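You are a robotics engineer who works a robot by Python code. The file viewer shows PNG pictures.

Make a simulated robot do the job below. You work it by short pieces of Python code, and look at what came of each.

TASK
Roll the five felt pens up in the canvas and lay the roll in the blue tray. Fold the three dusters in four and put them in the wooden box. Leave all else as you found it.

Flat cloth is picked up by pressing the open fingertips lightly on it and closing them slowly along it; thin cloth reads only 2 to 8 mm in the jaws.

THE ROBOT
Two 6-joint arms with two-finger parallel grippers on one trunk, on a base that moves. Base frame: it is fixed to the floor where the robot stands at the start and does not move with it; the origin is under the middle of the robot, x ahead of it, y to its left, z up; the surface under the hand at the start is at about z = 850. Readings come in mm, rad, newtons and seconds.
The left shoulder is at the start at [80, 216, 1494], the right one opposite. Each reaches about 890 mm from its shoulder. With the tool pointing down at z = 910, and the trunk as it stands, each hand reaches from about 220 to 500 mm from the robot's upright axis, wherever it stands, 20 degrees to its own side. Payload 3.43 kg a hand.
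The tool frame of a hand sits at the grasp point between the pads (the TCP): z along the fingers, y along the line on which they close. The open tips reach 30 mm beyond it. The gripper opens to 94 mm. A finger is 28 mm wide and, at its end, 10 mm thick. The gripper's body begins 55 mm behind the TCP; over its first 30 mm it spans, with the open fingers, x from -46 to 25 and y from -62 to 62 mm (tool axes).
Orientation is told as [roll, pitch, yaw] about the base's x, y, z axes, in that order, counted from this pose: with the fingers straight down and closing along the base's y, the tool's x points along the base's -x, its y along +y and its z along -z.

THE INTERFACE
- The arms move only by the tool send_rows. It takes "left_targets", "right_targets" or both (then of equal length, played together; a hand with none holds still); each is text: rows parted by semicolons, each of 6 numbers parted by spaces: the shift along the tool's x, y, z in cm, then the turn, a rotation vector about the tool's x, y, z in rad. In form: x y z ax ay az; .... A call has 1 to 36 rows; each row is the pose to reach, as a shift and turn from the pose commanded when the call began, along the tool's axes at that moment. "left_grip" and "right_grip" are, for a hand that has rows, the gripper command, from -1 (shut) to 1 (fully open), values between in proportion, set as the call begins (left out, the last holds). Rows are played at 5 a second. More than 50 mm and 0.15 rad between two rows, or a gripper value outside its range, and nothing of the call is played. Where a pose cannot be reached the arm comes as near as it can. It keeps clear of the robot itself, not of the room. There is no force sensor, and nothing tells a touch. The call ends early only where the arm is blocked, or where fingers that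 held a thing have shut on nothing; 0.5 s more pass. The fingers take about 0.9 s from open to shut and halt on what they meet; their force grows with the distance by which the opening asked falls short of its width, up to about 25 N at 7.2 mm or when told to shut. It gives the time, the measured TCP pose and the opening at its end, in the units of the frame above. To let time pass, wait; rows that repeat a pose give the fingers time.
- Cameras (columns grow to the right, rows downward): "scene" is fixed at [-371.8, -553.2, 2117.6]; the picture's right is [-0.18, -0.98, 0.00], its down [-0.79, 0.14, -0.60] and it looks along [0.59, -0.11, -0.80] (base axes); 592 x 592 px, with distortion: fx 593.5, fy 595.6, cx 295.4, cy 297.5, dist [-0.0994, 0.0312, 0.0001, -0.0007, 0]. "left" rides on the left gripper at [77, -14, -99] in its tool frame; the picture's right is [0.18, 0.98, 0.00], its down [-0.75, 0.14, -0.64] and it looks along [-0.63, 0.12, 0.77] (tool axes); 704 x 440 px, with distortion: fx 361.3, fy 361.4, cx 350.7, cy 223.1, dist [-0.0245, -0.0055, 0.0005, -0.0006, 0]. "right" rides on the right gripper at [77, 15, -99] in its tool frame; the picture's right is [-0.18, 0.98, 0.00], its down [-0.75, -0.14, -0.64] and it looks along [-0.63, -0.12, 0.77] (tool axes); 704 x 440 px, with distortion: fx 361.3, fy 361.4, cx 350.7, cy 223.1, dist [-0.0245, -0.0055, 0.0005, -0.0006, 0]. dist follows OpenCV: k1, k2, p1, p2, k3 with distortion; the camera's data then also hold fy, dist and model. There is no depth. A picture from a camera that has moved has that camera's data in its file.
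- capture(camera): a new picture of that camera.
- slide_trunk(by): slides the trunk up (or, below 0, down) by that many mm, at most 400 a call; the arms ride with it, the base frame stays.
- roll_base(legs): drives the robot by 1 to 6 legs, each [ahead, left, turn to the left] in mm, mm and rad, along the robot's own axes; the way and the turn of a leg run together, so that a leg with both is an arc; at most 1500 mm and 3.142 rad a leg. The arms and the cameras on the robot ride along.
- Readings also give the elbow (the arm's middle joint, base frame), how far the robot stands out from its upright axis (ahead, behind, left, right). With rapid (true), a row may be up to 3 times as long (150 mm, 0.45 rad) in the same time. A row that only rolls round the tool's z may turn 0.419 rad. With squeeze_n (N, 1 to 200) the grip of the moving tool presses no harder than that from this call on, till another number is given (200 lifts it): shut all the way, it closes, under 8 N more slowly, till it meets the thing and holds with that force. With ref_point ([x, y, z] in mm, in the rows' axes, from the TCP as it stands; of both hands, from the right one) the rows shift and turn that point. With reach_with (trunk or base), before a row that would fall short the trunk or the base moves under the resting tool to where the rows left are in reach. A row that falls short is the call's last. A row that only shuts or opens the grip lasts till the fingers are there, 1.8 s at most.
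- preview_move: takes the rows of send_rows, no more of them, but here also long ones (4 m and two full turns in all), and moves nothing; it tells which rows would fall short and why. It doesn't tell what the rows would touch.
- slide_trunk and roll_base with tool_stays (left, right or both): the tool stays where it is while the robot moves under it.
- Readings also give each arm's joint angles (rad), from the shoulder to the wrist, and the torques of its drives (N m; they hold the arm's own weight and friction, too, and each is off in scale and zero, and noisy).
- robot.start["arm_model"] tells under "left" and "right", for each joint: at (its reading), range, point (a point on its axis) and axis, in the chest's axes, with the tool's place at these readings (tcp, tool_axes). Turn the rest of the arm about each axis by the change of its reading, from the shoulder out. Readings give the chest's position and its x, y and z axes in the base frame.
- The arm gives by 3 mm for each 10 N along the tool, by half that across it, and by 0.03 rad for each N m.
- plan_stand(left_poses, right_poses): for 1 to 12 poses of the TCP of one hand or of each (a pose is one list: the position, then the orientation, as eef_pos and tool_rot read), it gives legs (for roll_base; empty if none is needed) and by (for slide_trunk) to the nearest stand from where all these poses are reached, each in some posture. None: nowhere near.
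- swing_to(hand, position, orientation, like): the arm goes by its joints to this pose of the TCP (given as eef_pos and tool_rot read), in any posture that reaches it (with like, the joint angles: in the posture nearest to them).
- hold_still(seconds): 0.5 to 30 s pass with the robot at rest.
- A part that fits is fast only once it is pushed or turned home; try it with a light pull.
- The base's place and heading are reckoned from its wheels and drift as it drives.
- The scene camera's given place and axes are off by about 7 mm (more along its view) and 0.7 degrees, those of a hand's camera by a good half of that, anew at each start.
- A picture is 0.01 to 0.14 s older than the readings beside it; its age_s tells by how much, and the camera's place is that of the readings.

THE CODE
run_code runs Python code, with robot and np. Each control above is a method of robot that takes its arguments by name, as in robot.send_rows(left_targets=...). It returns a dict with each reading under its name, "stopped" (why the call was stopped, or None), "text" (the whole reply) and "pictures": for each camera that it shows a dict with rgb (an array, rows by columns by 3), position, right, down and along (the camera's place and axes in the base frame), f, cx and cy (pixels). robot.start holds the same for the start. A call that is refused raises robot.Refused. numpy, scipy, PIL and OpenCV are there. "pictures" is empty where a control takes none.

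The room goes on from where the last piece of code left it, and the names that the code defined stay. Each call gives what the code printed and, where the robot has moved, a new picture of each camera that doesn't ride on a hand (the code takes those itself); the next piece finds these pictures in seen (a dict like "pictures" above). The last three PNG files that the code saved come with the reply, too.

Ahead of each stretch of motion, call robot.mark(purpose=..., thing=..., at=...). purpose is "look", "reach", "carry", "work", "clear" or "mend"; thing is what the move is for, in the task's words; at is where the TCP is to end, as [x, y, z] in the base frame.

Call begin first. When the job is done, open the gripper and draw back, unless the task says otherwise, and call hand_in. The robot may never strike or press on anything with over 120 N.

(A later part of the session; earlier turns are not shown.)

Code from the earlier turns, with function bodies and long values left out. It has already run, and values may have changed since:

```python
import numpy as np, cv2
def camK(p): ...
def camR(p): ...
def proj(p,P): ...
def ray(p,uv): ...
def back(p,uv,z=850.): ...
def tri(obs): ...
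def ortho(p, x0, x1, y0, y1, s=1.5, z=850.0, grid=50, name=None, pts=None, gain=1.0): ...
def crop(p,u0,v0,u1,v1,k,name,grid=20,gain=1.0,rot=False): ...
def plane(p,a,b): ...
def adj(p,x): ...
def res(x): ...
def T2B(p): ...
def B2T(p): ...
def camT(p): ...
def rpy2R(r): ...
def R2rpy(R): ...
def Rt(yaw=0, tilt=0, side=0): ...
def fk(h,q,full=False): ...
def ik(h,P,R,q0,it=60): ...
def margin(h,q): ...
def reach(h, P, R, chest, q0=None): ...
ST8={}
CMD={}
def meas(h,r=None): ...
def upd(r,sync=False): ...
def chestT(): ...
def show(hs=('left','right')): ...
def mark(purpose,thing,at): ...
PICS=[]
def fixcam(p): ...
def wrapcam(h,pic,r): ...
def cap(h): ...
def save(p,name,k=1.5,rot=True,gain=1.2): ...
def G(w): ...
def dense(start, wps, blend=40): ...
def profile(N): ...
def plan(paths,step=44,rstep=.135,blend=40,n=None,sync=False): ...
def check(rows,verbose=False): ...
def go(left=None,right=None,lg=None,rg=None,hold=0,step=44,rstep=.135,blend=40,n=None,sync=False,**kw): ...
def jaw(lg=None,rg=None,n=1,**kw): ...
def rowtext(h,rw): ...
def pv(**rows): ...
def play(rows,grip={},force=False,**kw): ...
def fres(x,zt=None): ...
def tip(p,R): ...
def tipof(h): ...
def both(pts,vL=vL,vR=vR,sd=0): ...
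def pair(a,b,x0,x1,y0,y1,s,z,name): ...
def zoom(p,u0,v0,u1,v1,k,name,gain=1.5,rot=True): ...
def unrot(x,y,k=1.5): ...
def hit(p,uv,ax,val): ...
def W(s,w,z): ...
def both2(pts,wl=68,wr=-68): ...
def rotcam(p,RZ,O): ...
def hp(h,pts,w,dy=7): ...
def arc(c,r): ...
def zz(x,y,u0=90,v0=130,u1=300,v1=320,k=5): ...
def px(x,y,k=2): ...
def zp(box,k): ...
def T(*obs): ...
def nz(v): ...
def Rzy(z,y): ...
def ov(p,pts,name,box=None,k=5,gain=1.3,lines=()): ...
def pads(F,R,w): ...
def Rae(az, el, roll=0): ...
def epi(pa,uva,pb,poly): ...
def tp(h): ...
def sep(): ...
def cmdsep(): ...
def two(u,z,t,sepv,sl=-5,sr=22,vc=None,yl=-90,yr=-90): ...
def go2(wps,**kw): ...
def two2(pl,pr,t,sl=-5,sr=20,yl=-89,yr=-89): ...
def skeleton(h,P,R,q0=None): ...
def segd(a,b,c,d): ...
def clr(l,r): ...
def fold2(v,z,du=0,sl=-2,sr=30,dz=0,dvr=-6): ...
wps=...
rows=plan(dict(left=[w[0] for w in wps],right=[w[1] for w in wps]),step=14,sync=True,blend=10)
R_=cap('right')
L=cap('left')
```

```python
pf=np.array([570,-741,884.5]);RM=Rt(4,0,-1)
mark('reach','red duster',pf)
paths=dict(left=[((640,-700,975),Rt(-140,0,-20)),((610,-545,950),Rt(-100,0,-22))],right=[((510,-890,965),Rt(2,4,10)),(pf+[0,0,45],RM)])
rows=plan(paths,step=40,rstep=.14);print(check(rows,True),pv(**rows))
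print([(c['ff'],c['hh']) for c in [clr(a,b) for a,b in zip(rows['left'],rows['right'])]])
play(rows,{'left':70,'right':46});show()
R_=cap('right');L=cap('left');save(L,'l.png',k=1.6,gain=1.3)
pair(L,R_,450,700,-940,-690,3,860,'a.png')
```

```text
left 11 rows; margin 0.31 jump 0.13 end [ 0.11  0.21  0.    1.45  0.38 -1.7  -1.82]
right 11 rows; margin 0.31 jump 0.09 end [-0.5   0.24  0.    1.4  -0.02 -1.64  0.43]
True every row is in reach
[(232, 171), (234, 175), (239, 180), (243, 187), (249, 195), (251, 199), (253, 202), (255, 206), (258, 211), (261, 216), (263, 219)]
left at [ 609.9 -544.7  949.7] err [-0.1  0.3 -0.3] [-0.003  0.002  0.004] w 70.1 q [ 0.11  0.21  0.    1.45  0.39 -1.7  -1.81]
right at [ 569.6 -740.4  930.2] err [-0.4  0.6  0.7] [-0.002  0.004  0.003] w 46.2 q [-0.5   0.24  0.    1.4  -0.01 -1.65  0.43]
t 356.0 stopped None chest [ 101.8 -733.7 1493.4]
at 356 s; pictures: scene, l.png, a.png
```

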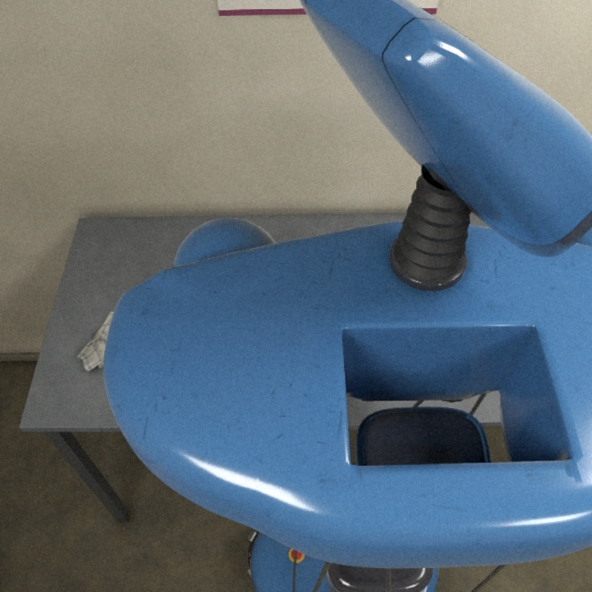

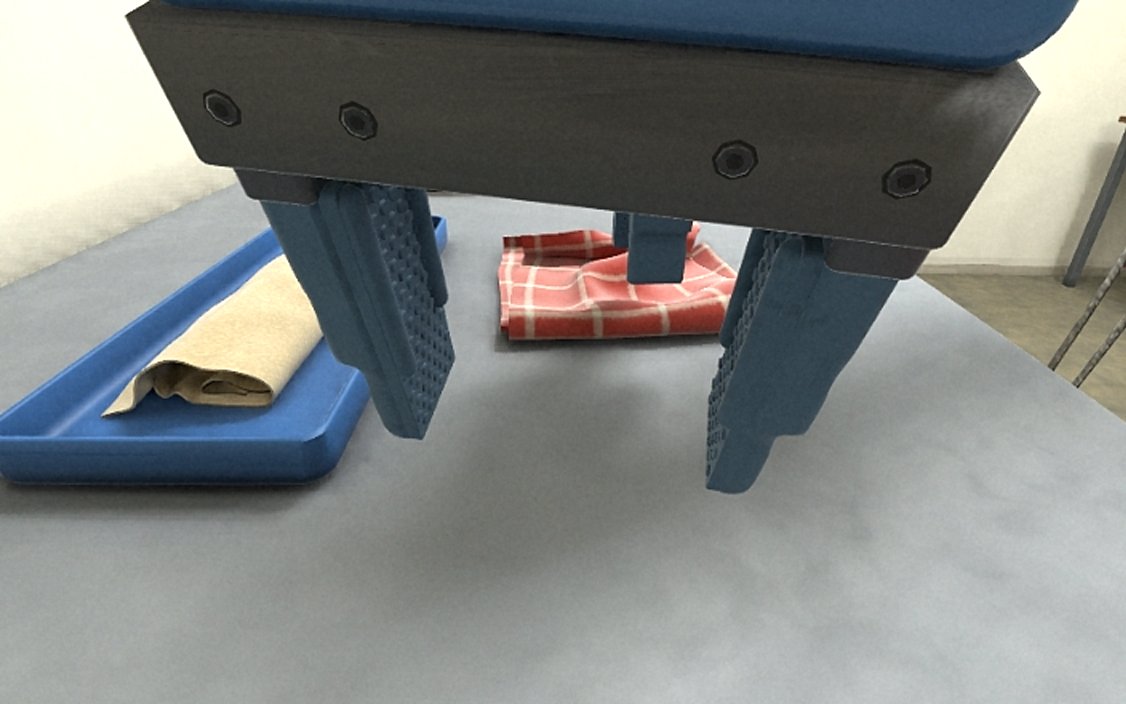

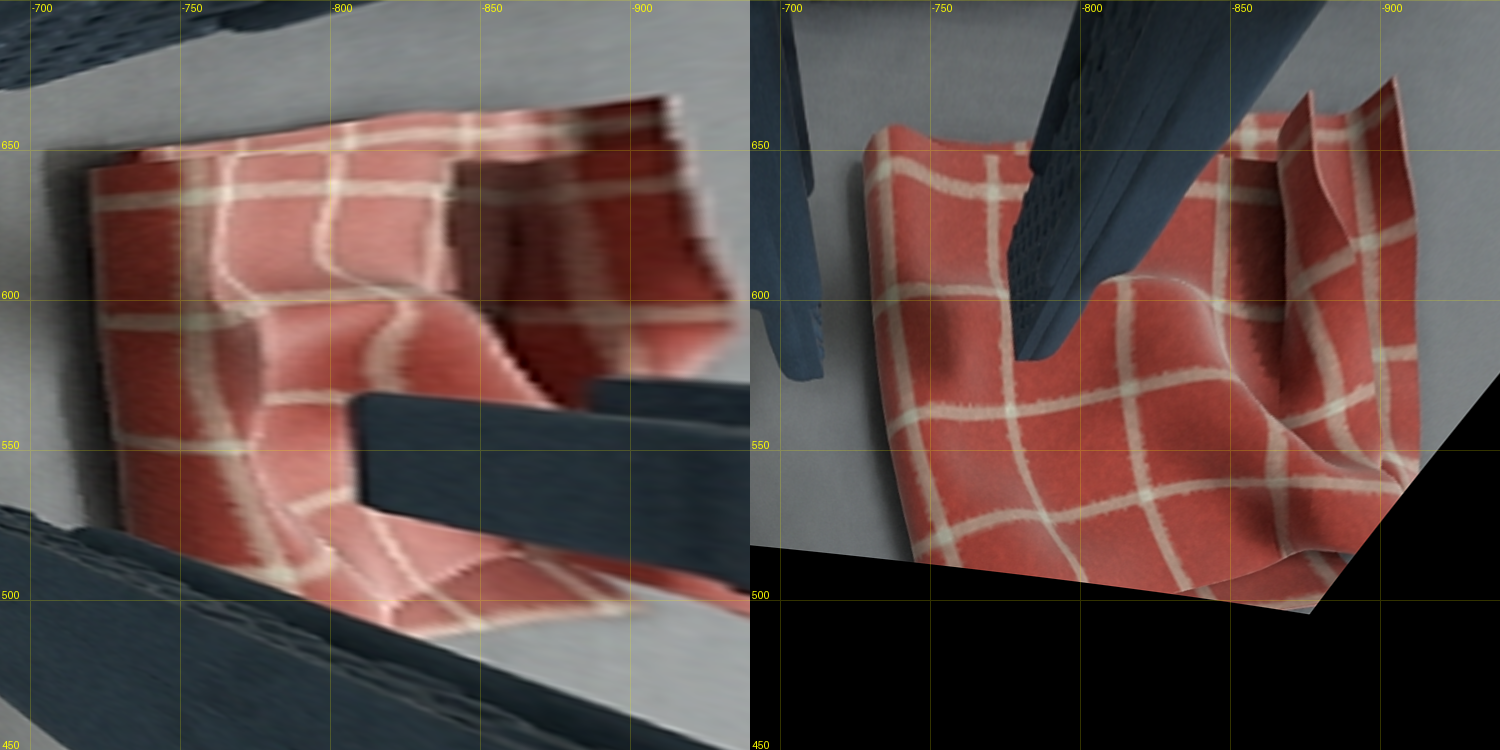

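```python
RM=Rt(6,0,-3);pf=tip((570,-748,853.2),RM)[0]
go(right=[(pf+[0,0,20],RM),(pf,RM)],step=14,blend=8)
show(['right'])
R_=cap('right');zoom(R_,200,40,500,300,3.5,'a.png',gain=1.3)
go(right=[(pf+[1,-11,0],RM)],rg=0,n=8,squeeze_n=7)
show(['right'])
R_=cap('right');zoom(R_,200,40,500,300,3.5,'b.png',gain=1.3);L=cap('left');zoom(L,200,180,450,330,4,'l.png',gain=1.3)
```

```text
right at [ 569.6 -746.1  883.8] err [-0.4  0.3  0.6] [ 0.001  0.005 -0.002] w 46.2 q [-0.5   0.26  0.    1.22 -0.04 -1.51  0.4 ]
t 357.4 stopped None chest [ 101.7 -733.9 1493.4]
right at [ 570.7 -756.7  884.1] err [-0.3  0.7  0.9] [ 0.003  0.005 -0.002] w 3.4 q [-0.48  0.25  0.    1.24 -0.04 -1.52  0.38]
t 362.1 stopped None chest [ 101.7 -733.9 1493.4]
at 362 s; pictures: scene, a.png, b.png, l.png
```

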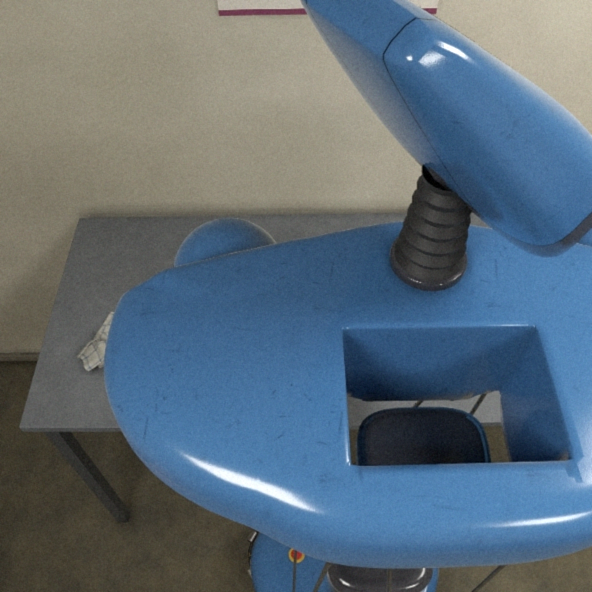

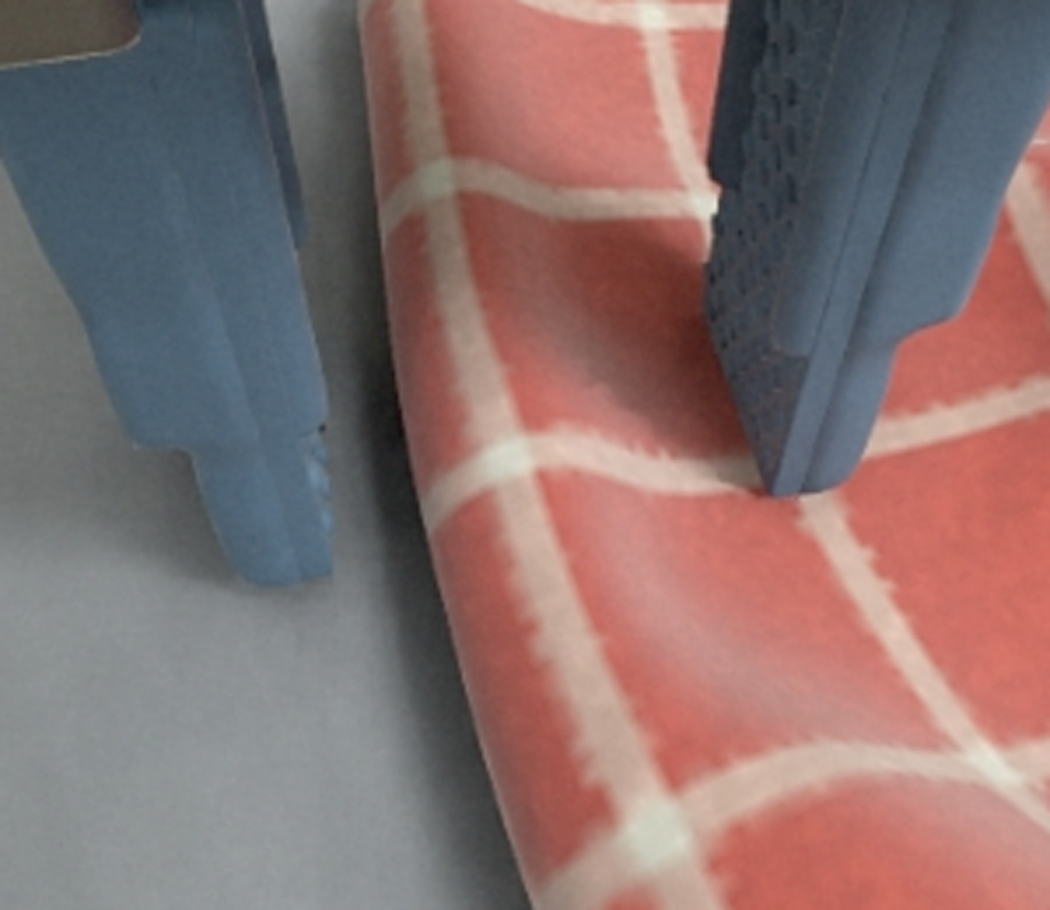

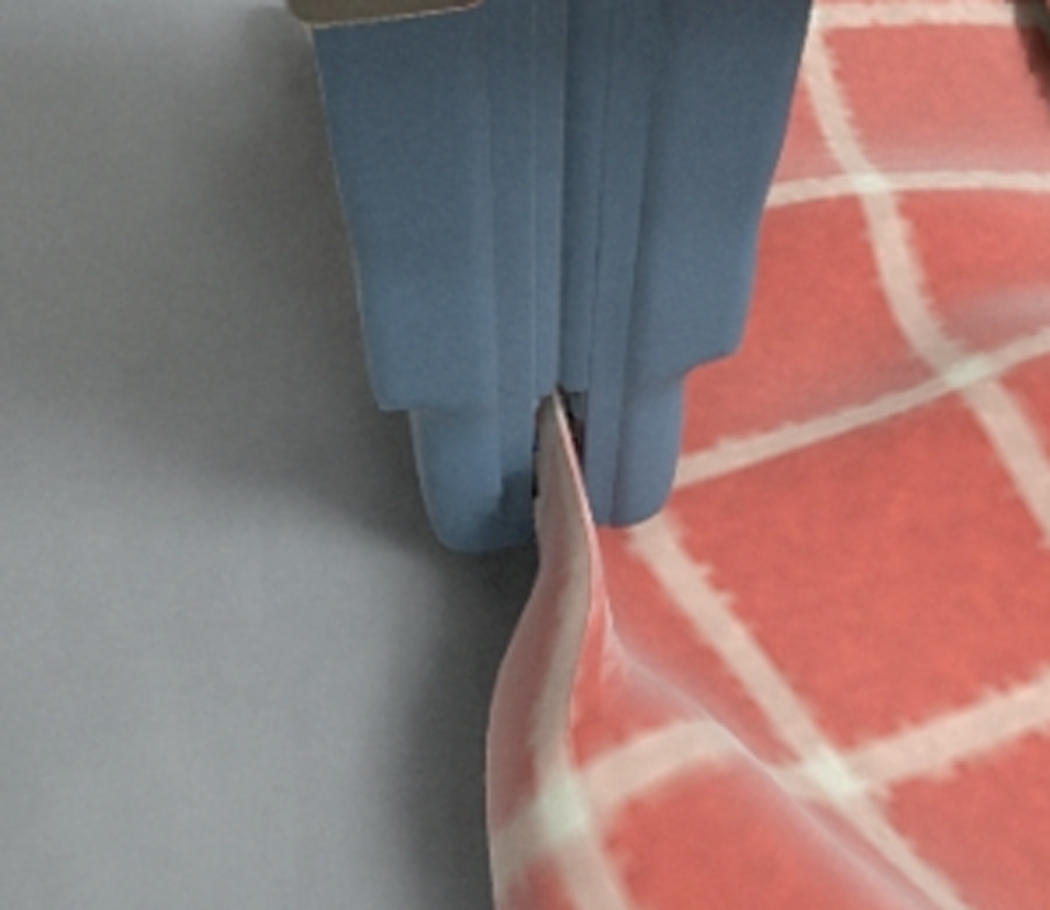

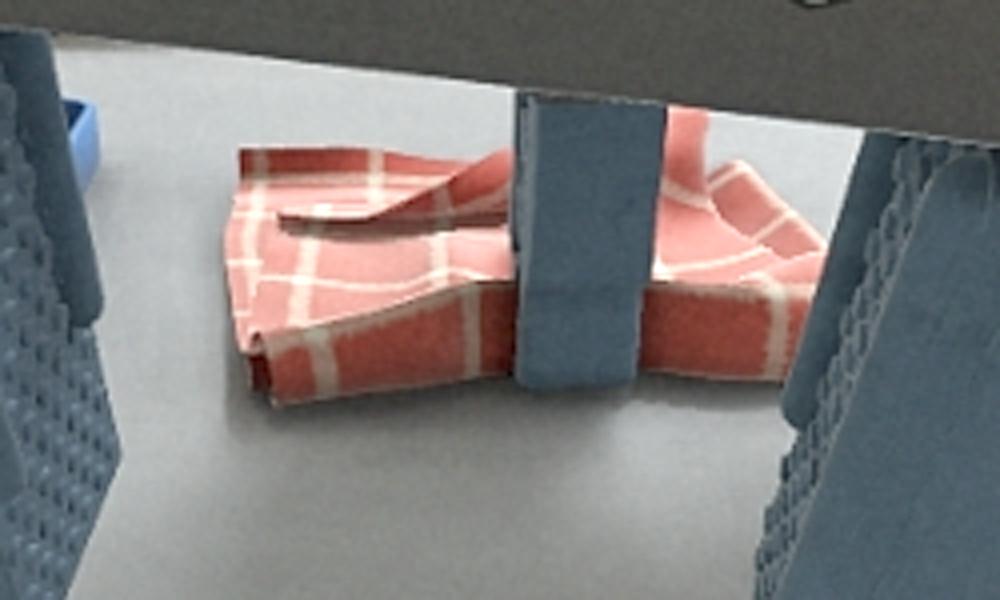

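```python
mark('carry','red duster',(625,-1246,895))
P0=CMD['right'][0]
try: go(right=[(P0+[0,-3,25],RM),(P0+[5,-40,95],Rt(-10,8,0))],rg=0,step=22,squeeze_n=22,blend=15)
except RuntimeError as e: print(e)
show(['right'])
R_=cap('right');save(R_,'r.png',k=1.6,gain=1.3);L=cap('left');save(L,'l.png',k=1.6,gain=1.3)
```

```text
right at [ 575.1 -798.   978.1] err [-0.9 -0.6 -0.1] [0.    0.004 0.001] w 3.2 q [-0.39  0.11  0.    1.71 -0.05 -1.7   0.56]
t 363.8 stopped None chest [ 101.9 -734.  1493.4]
at 364 s; pictures: scene, r.png, l.png
```

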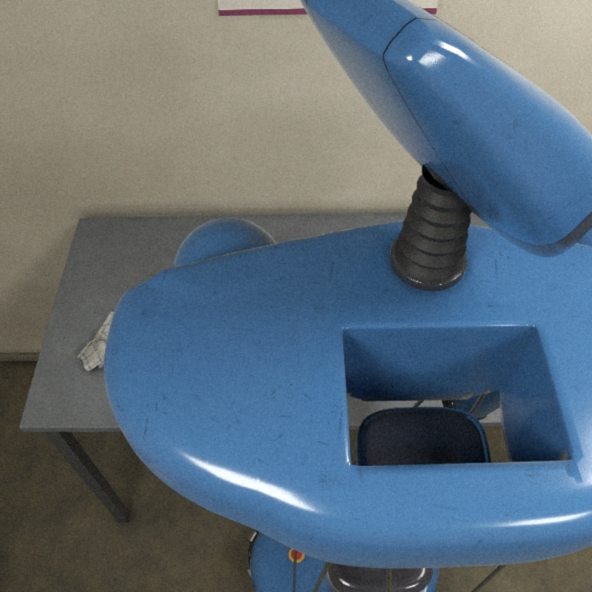

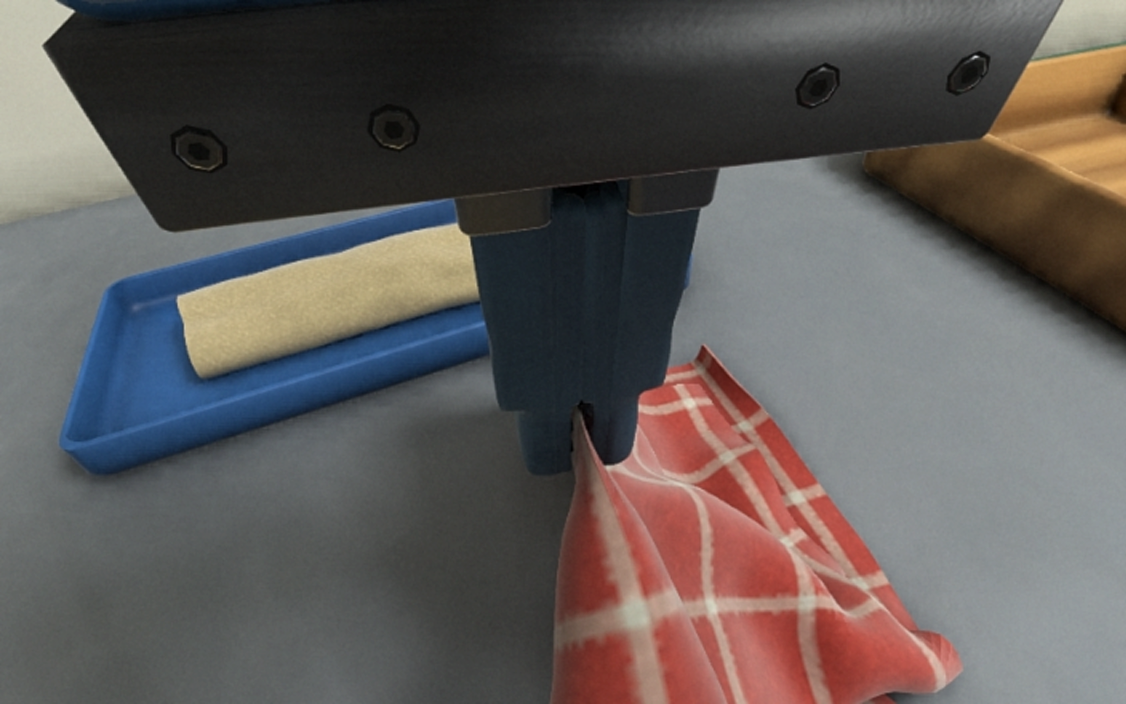

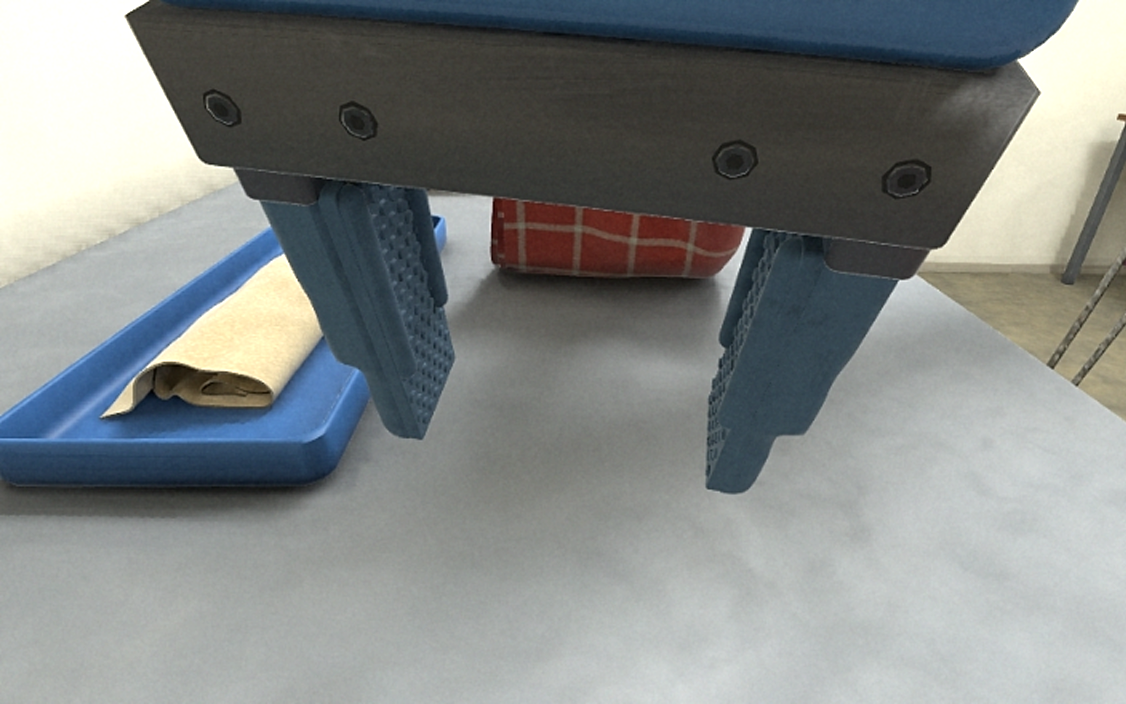

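```python
for q in[(865,172),(1000,258),(1126,335)]: print('foot',back(R_,px(*q,1.6),850).round())
for q in[(990,137),(1126,205)]: print('rim',back(R_,px(*q,1.6),915).round())
Lp=[p for p in PICS if p['hand']=='left'][-4];Lp=fixcam(Lp);print(Lp['toolP'].round())
print('rimcorner',back(Lp,px(210,296,1.6),915).round(),'foot',back(Lp,px(274,374,1.6),850).round())
ch=chestT()[0]
for P,R in[((600,-950,1085),Rt(-40,30,-10)),((700,-1240,1095),Rt(-90,38,-15)),((760,-1240,1060),Rt(-90,35,-15)),((750,-1240,1010),Rt(-90,30,-12)),((625,-1240,868),Rt(-90,12,-10)),((610,-1240,868),Rt(-90,0,0))]:
    print(P,reach('right',*tip(P,R),ch,ST8['right_joint angles']))
```

```text
foot [  800. -1118.   850.]
foot [  676. -1113.   850.]
foot [  598. -1114.   850.]
rim [  710. -1105.   915.]
rim [  627. -1100.   915.]
[ 639. -871.  953.]
rimcorner [  567. -1099.   915.] foot [  564. -1113.   850.]
(600, -950, 1085) (array([-0.13, -0.04,  0.  ,  2.23, -0.23, -1.68,  0.74]), 0.0, 0.32, array([ 206., -946., 1130.]))
(700, -1240, 1095) (array([ 0.56,  0.3 ,  0.  ,  1.75,  0.12, -1.35,  1.03]), 0.0, 0.66, array([  304., -1025.,  1159.]))
(760, -1240, 1060) (array([ 0.48,  0.44,  0.  ,  1.44,  0.05, -1.22,  1.09]), 0.0, 0.79, array([  349., -1037.,  1182.]))
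(750, -1240, 1010) (array([ 0.49,  0.46,  0.  ,  1.3 ,  0.07, -1.2 ,  1.07]), 0.0, 0.81, array([  353., -1042.,  1186.]))
(625, -1240, 868) (array([ 0.56,  0.34,  0.  ,  1.13, -0.04, -1.2 ,  1.02]), 0.0, 0.81, array([  313., -1033.,  1164.]))
(610, -1240, 868) (array([ 0.6 ,  0.52,  0.  ,  0.87,  0.  , -1.39,  0.97]), 0.0, 0.62, array([  357., -1069.,  1197.]))
at 364 s; pictures: none, as the robot has not moved
```

```python
paths=dict(right=[tip((590,-860,1060),Rt(-25,24,-5)),tip((660,-1090,1098),Rt(-65,34,-12)),tip((735,-1240,1092),Rt(-90,37,-14))],
           left=[((540,-400,1000),Rt(-45,5,0)),((475,-205,1003),Rt(20,3,3))])
rows=plan(paths,step=34,rstep=.13,blend=70);print(check(rows,True),pv(**rows))
try: play(rows,{'left':90})
except RuntimeError as e: print(e)
show()
R_=cap('right');save(R_,'r.png',k=1.6,gain=1.3);L=cap('left');save(L,'l.png',k=2,gain=1.1);Lw=L
ortho(R_,520,860,-1430,-1060,s=2.5,z=915,grid=20,name='a.png',gain=1.2)
```

```text
right 18 rows; margin 0.26 jump 0.11 end [ 0.53  0.39  0.    1.61  0.11 -1.32  1.06]
left 18 rows; margin 0.18 jump 0.1 end [ 0.81  0.18  0.    1.71  0.   -1.81 -0.47]
True every row is in reach
left at [ 474.8 -204.8 1003.3] err [-0.2  0.2  0.3] [-0.001 -0.001  0.001] w 90.1 q [ 0.82  0.18  0.    1.71  0.   -1.82 -0.47]
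right at [  717.6 -1233.9  1113.8] err [ 0.5 -0.7 -1.3] [ 0.001  0.005 -0.   ] w 3.2 q [ 0.53  0.39  0.    1.61  0.1  -1.33  1.06]
t 368.0 stopped None chest [ 101.8 -734.2 1493.4]
at 370 s; pictures: scene, r.png, l.png, a.png
```

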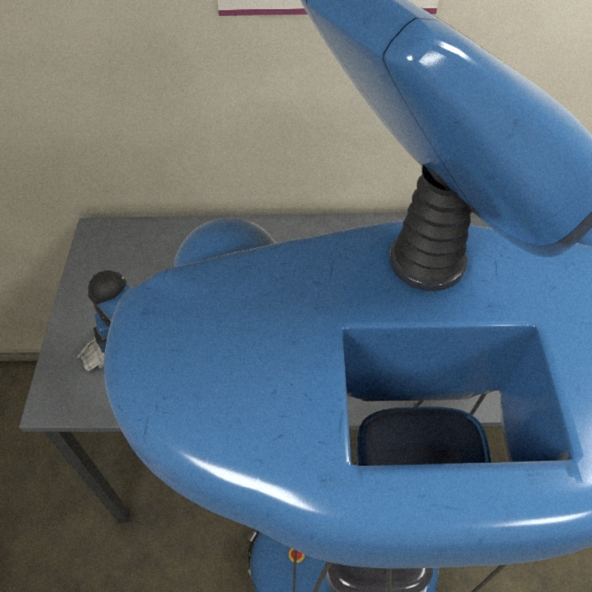

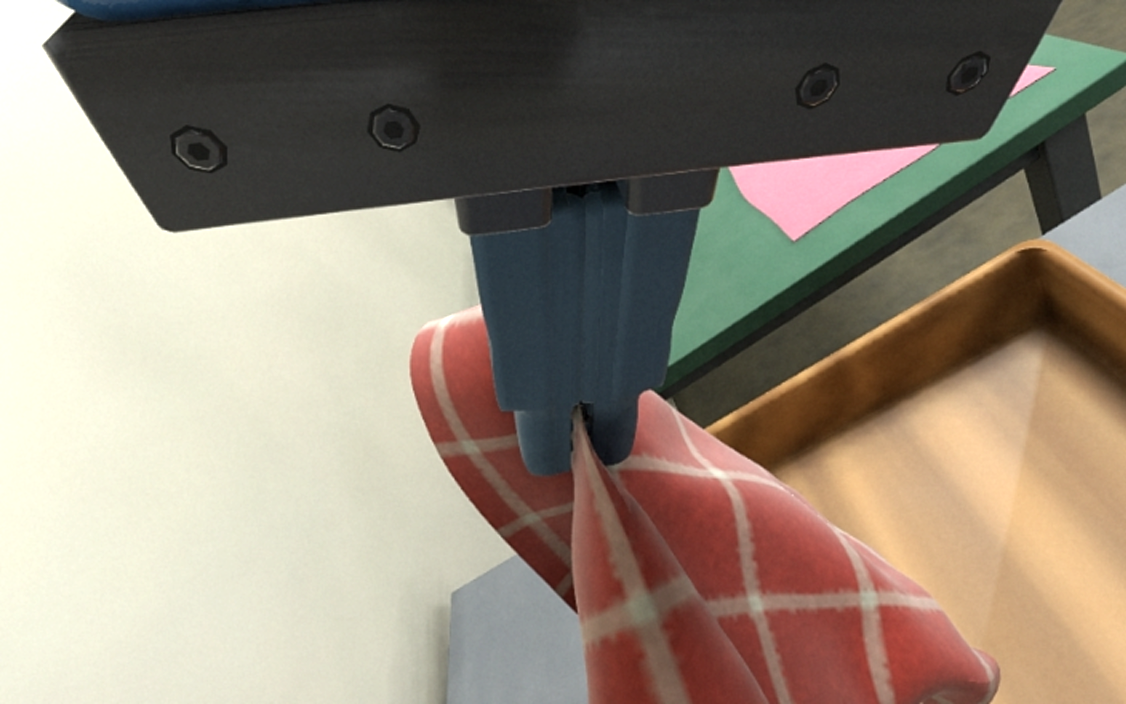

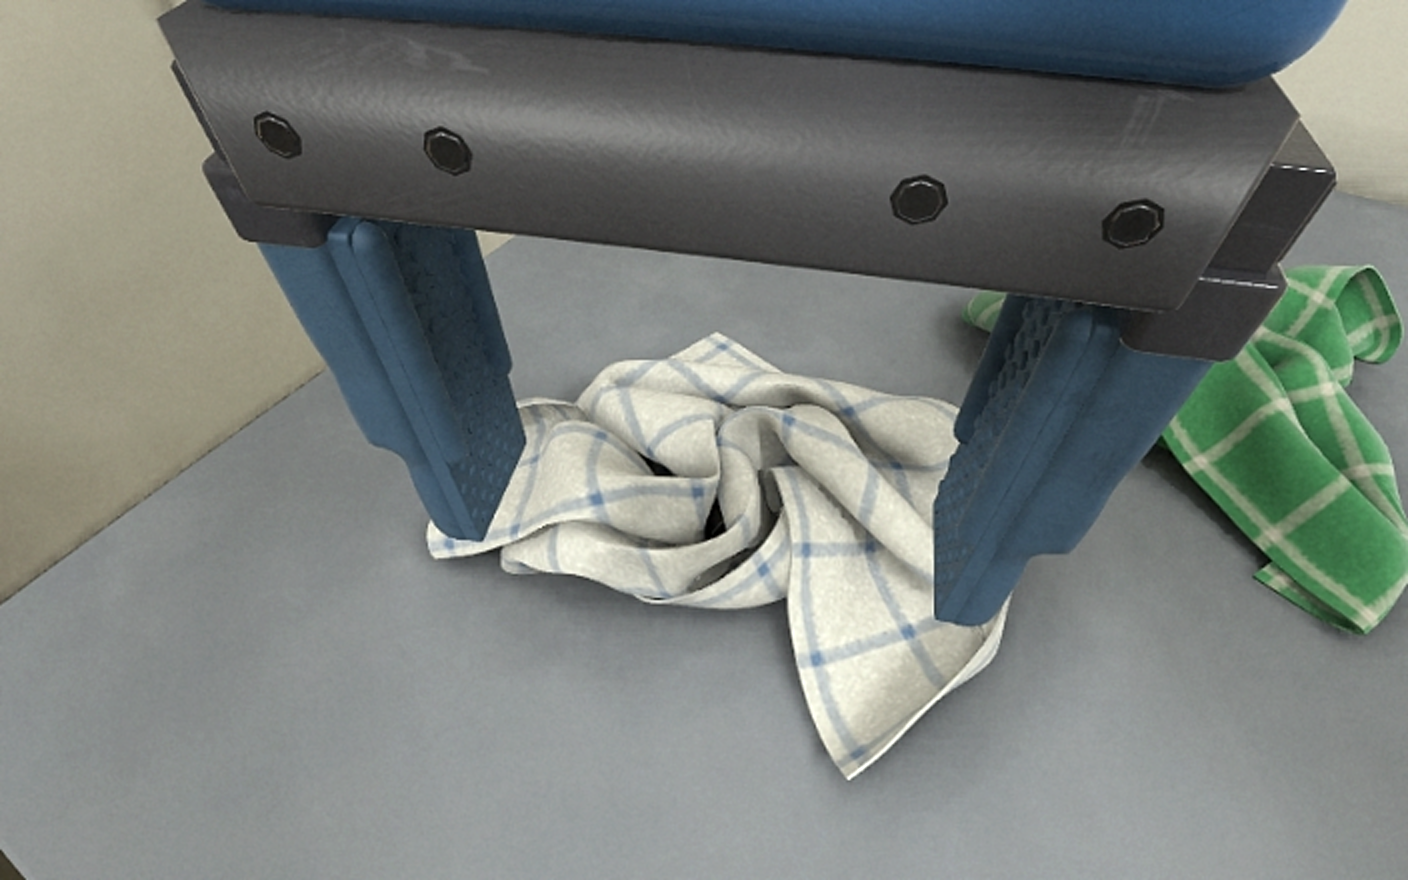

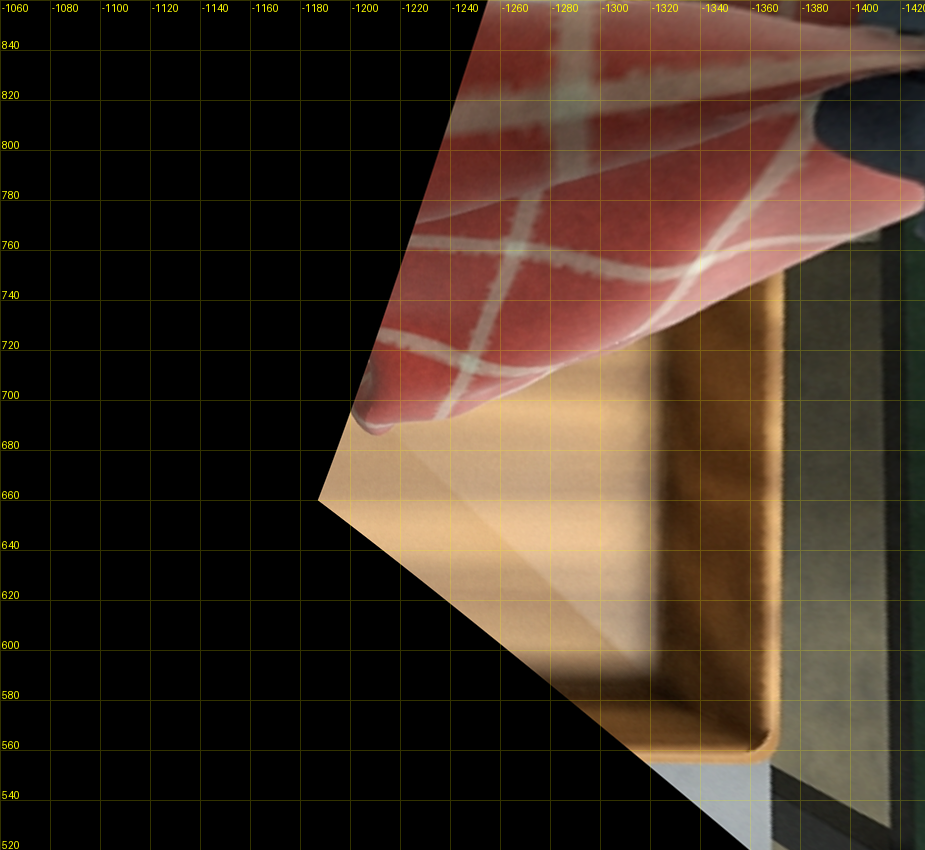

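```python
VB=-1237
wps=[tip((748,VB,1040),Rt(-90,30,-10)),tip((715,VB,995),Rt(-90,24,-7)),tip((655,VB,925),Rt(-90,16,-4)),tip((612,VB,874),Rt(-90,10,-2))]
rows=plan(dict(right=wps),step=28,blend=20);print(check(rows,True),pv(**rows))
try: play(rows)
except RuntimeError as e: print(e)
show(['right'])
R_=cap('right');save(R_,'r.png',k=1.6,gain=1.2)
ortho(R_,520,860,-1430,-1060,s=2.5,z=865,grid=20,name='a.png',gain=1.2)
```

```text
right 11 rows; margin 0.66 jump 0.12 end [ 0.63  0.37  0.    1.12  0.08 -1.32  0.94]
True every row is in reach
right at [  605.7 -1235.6   903.1] err [-1.   0.4 -0.4] [-0. -0. -0.] w 3.2 q [ 0.63  0.37  0.    1.12  0.08 -1.32  0.94]
t 372.1 stopped None chest [ 101.6 -733.9 1493.4]
at 372 s; pictures: scene, r.png, a.png
```

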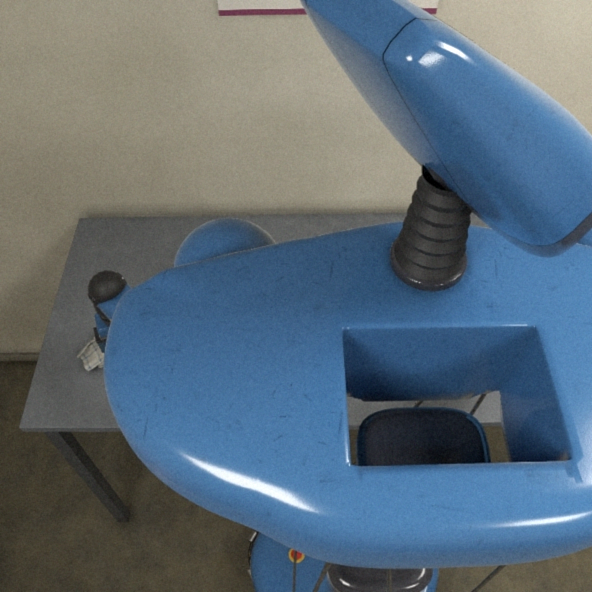

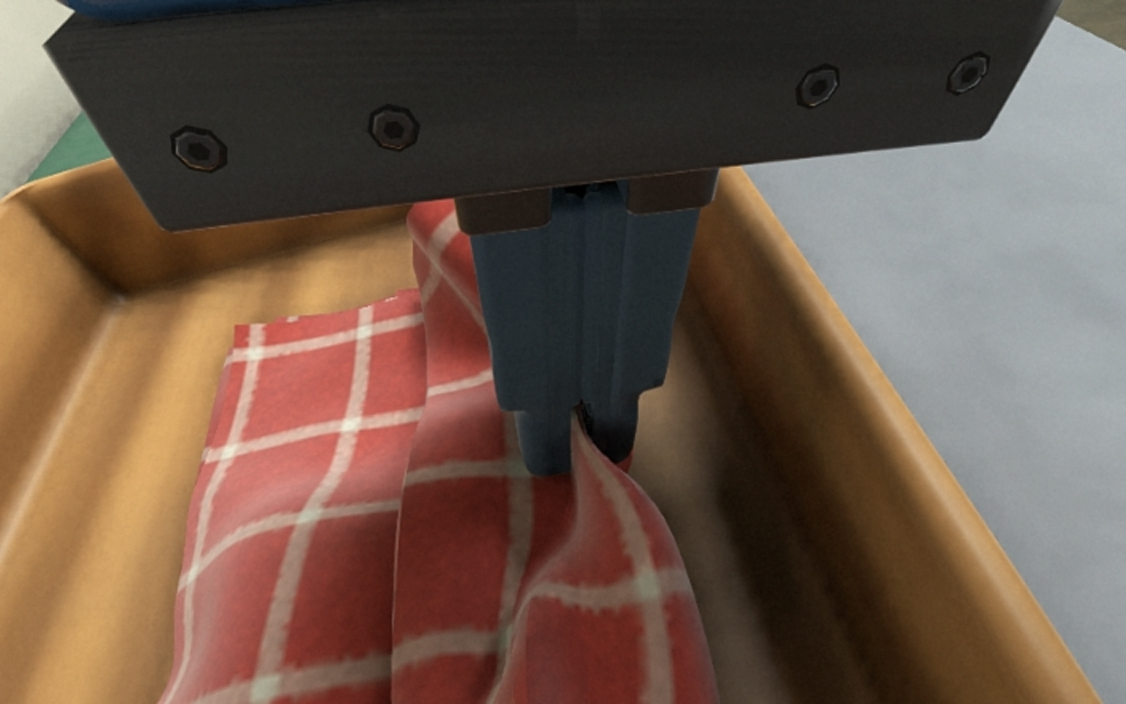

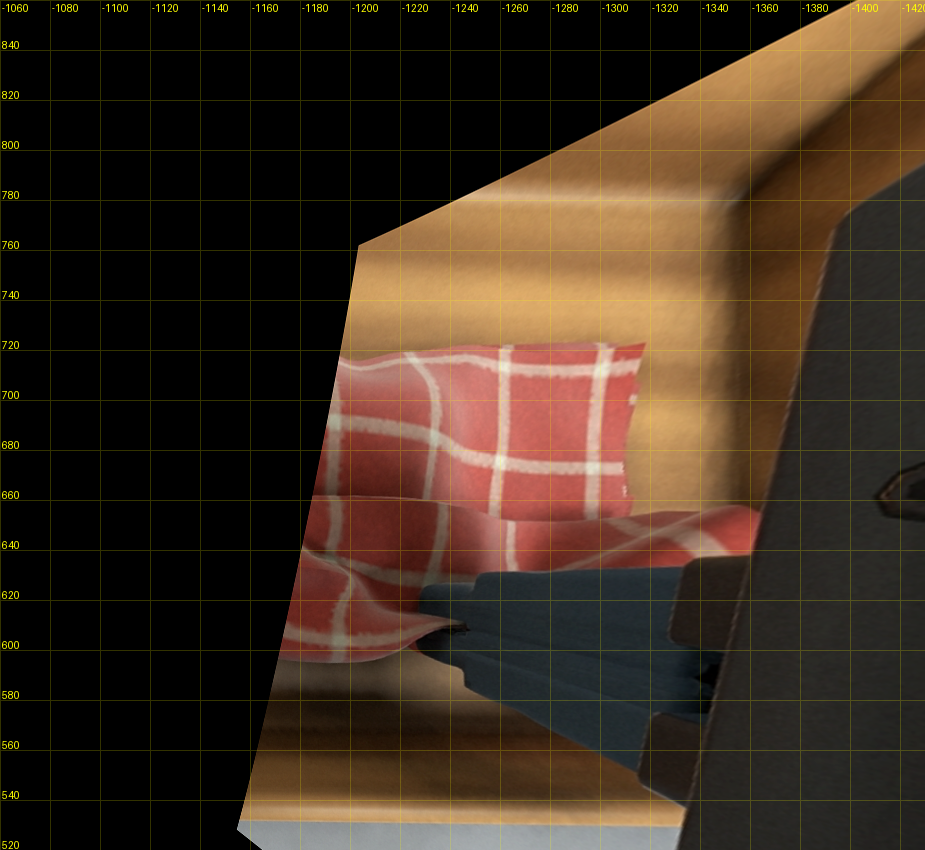

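```python
mark('mend','red duster',(612,VB,903))
wps=[tip((650,VB,945),Rt(-90,8,-3)),tip((720,VB,1022),Rt(-90,10,-5)),tip((782,VB,1030),Rt(-90,14,-6))]
rows=plan(dict(right=wps),step=26,blend=30);print(check(rows,True),pv(**rows))
try: play(rows)
except RuntimeError as e: print(e)
show(['right'])
R_=cap('right');save(R_,'r.png',k=1.6,gain=1.2)
```

```text
right 11 rows; margin 0.44 jump 0.09 end [ 0.46  0.79  0.    0.87  0.01 -1.39  1.12]
True every row is in reach
right at [  775.3 -1233.6  1057.8] err [ 0.5  0.3 -1.1] [0.003 0.008 0.002] w 3.2 q [ 0.46  0.8   0.    0.86  0.01 -1.4   1.12]
t 374.9 stopped None chest [ 102.  -734.  1493.4]
at 376 s; pictures: scene, r.png
```

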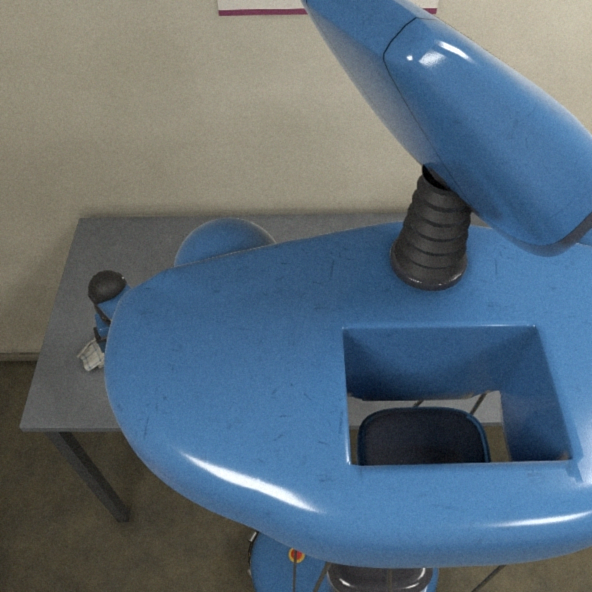

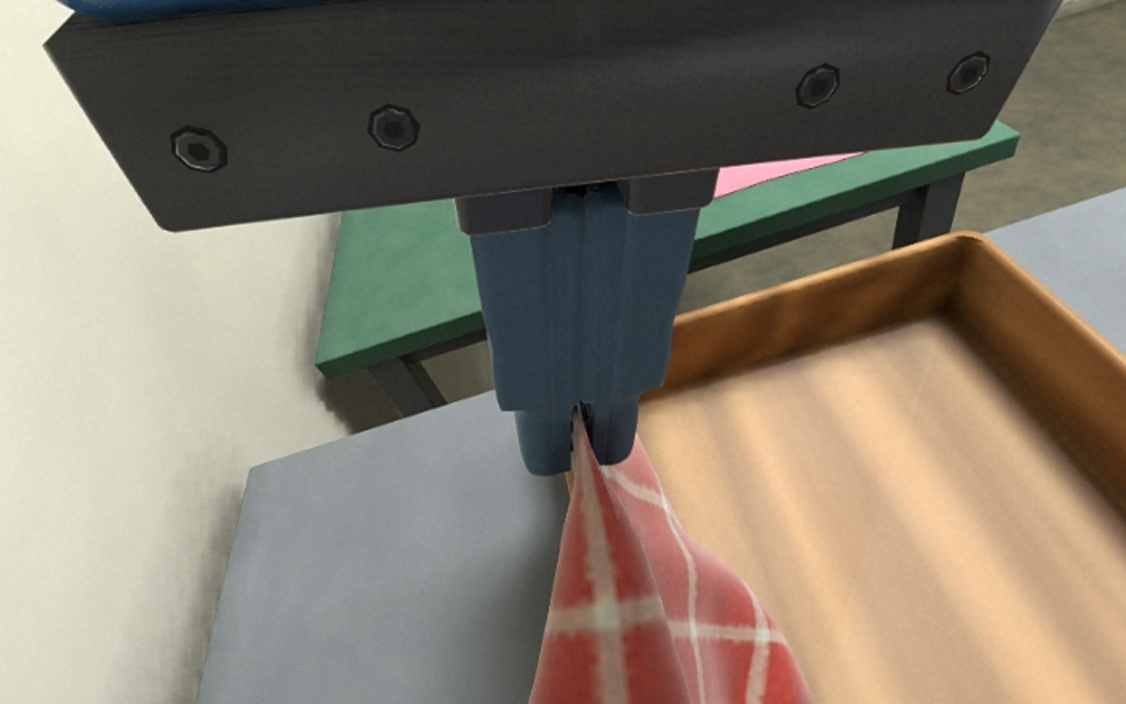

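```python
wps=[tip((776,VB,1010),Rt(-90,15,-6)),tip((700,VB,952),Rt(-90,16,-4)),tip((635,VB,895),Rt(-90,14,-2)),tip((606,VB,876),Rt(-90,9,-1))]
rows=plan(dict(right=wps),step=24,blend=12);print(check(rows,True),pv(**rows))
try: play(rows)
except RuntimeError as e: print(e)
show(['right'])
R_=cap('right');save(R_,'r.png',k=1.6,gain=1.2)
ortho(R_,520,860,-1430,-1060,s=2.5,z=865,grid=20,name='a.png',gain=1.2)
```

```text
right 12 rows; margin 0.64 jump 0.07 end [ 0.64  0.37  0.    1.12  0.08 -1.36  0.93]
True every row is in reach
right at [  600.4 -1236.5   905.1] err [-0.9 -0.  -0.5] [-0.001  0.007  0.003] w 3.2 q [ 0.64  0.37  0.    1.12  0.08 -1.36  0.92]
t 378.4 stopped None chest [ 101.8 -734.1 1493.4]
at 379 s; pictures: scene, r.png, a.png
```

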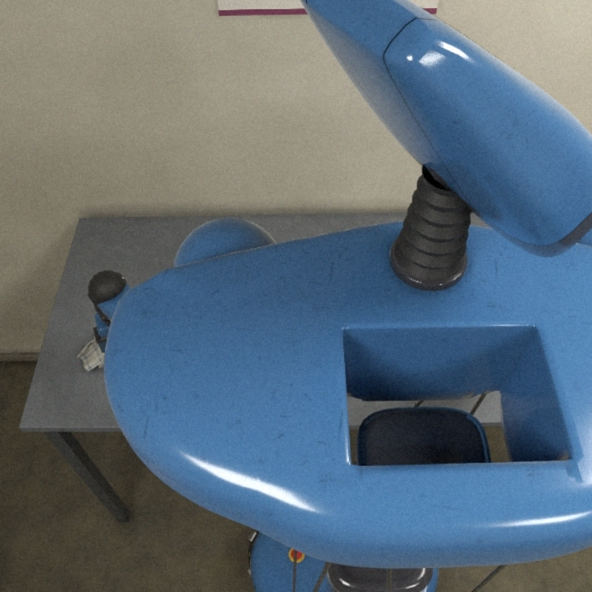

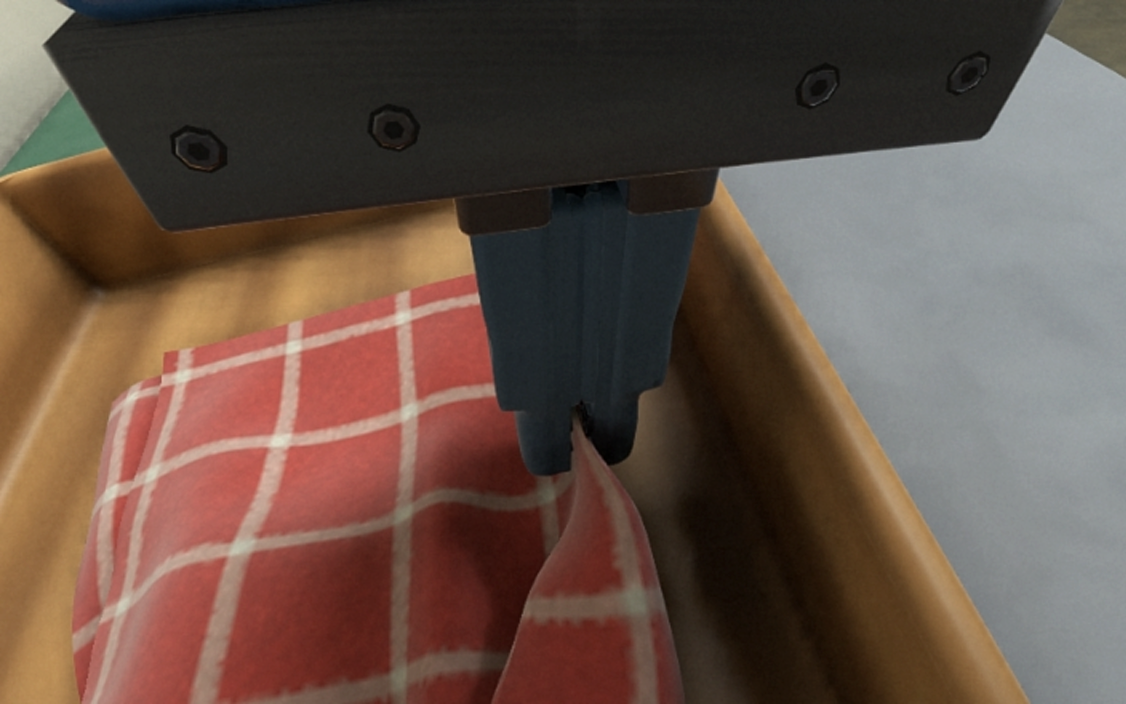

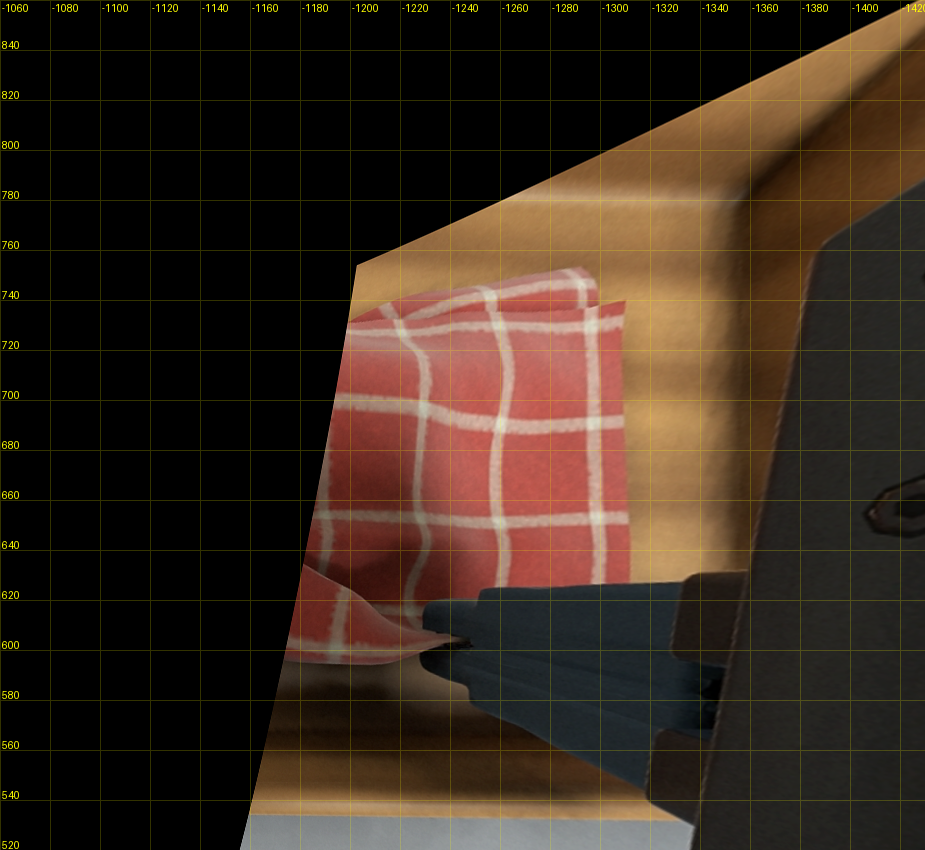

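```python
mark('clear','red duster',(640,-1170,1020))
try: jaw(rg=18,n=1,squeeze_n=25)
except RuntimeError as e: print(e)
go(right=[tip((600,VB,892),Rt(-90,6,-1)),tip((602,VB+5,935),Rt(-90,6,-1)),tip((660,-1185,990),Rt(-90,8,-2))],step=30,blend=15)
show(['right'])
R_=cap('right');save(R_,'r.png',k=1.6,gain=1.2)
ortho(R_,520,860,-1430,-1060,s=2.5,z=865,grid=20,name='a.png',gain=1.2)
```

```text
right at [  655.5 -1183.8  1018.9] err [-0.4  0.1 -0.8] [0.002 0.002 0.002] w 18.2 q [ 0.48  0.42  0.    1.4   0.04 -1.69  1.1 ]
t 381.3 stopped None chest [ 101.9 -734.1 1493.4]
at 381 s; pictures: scene, r.png, a.png
```

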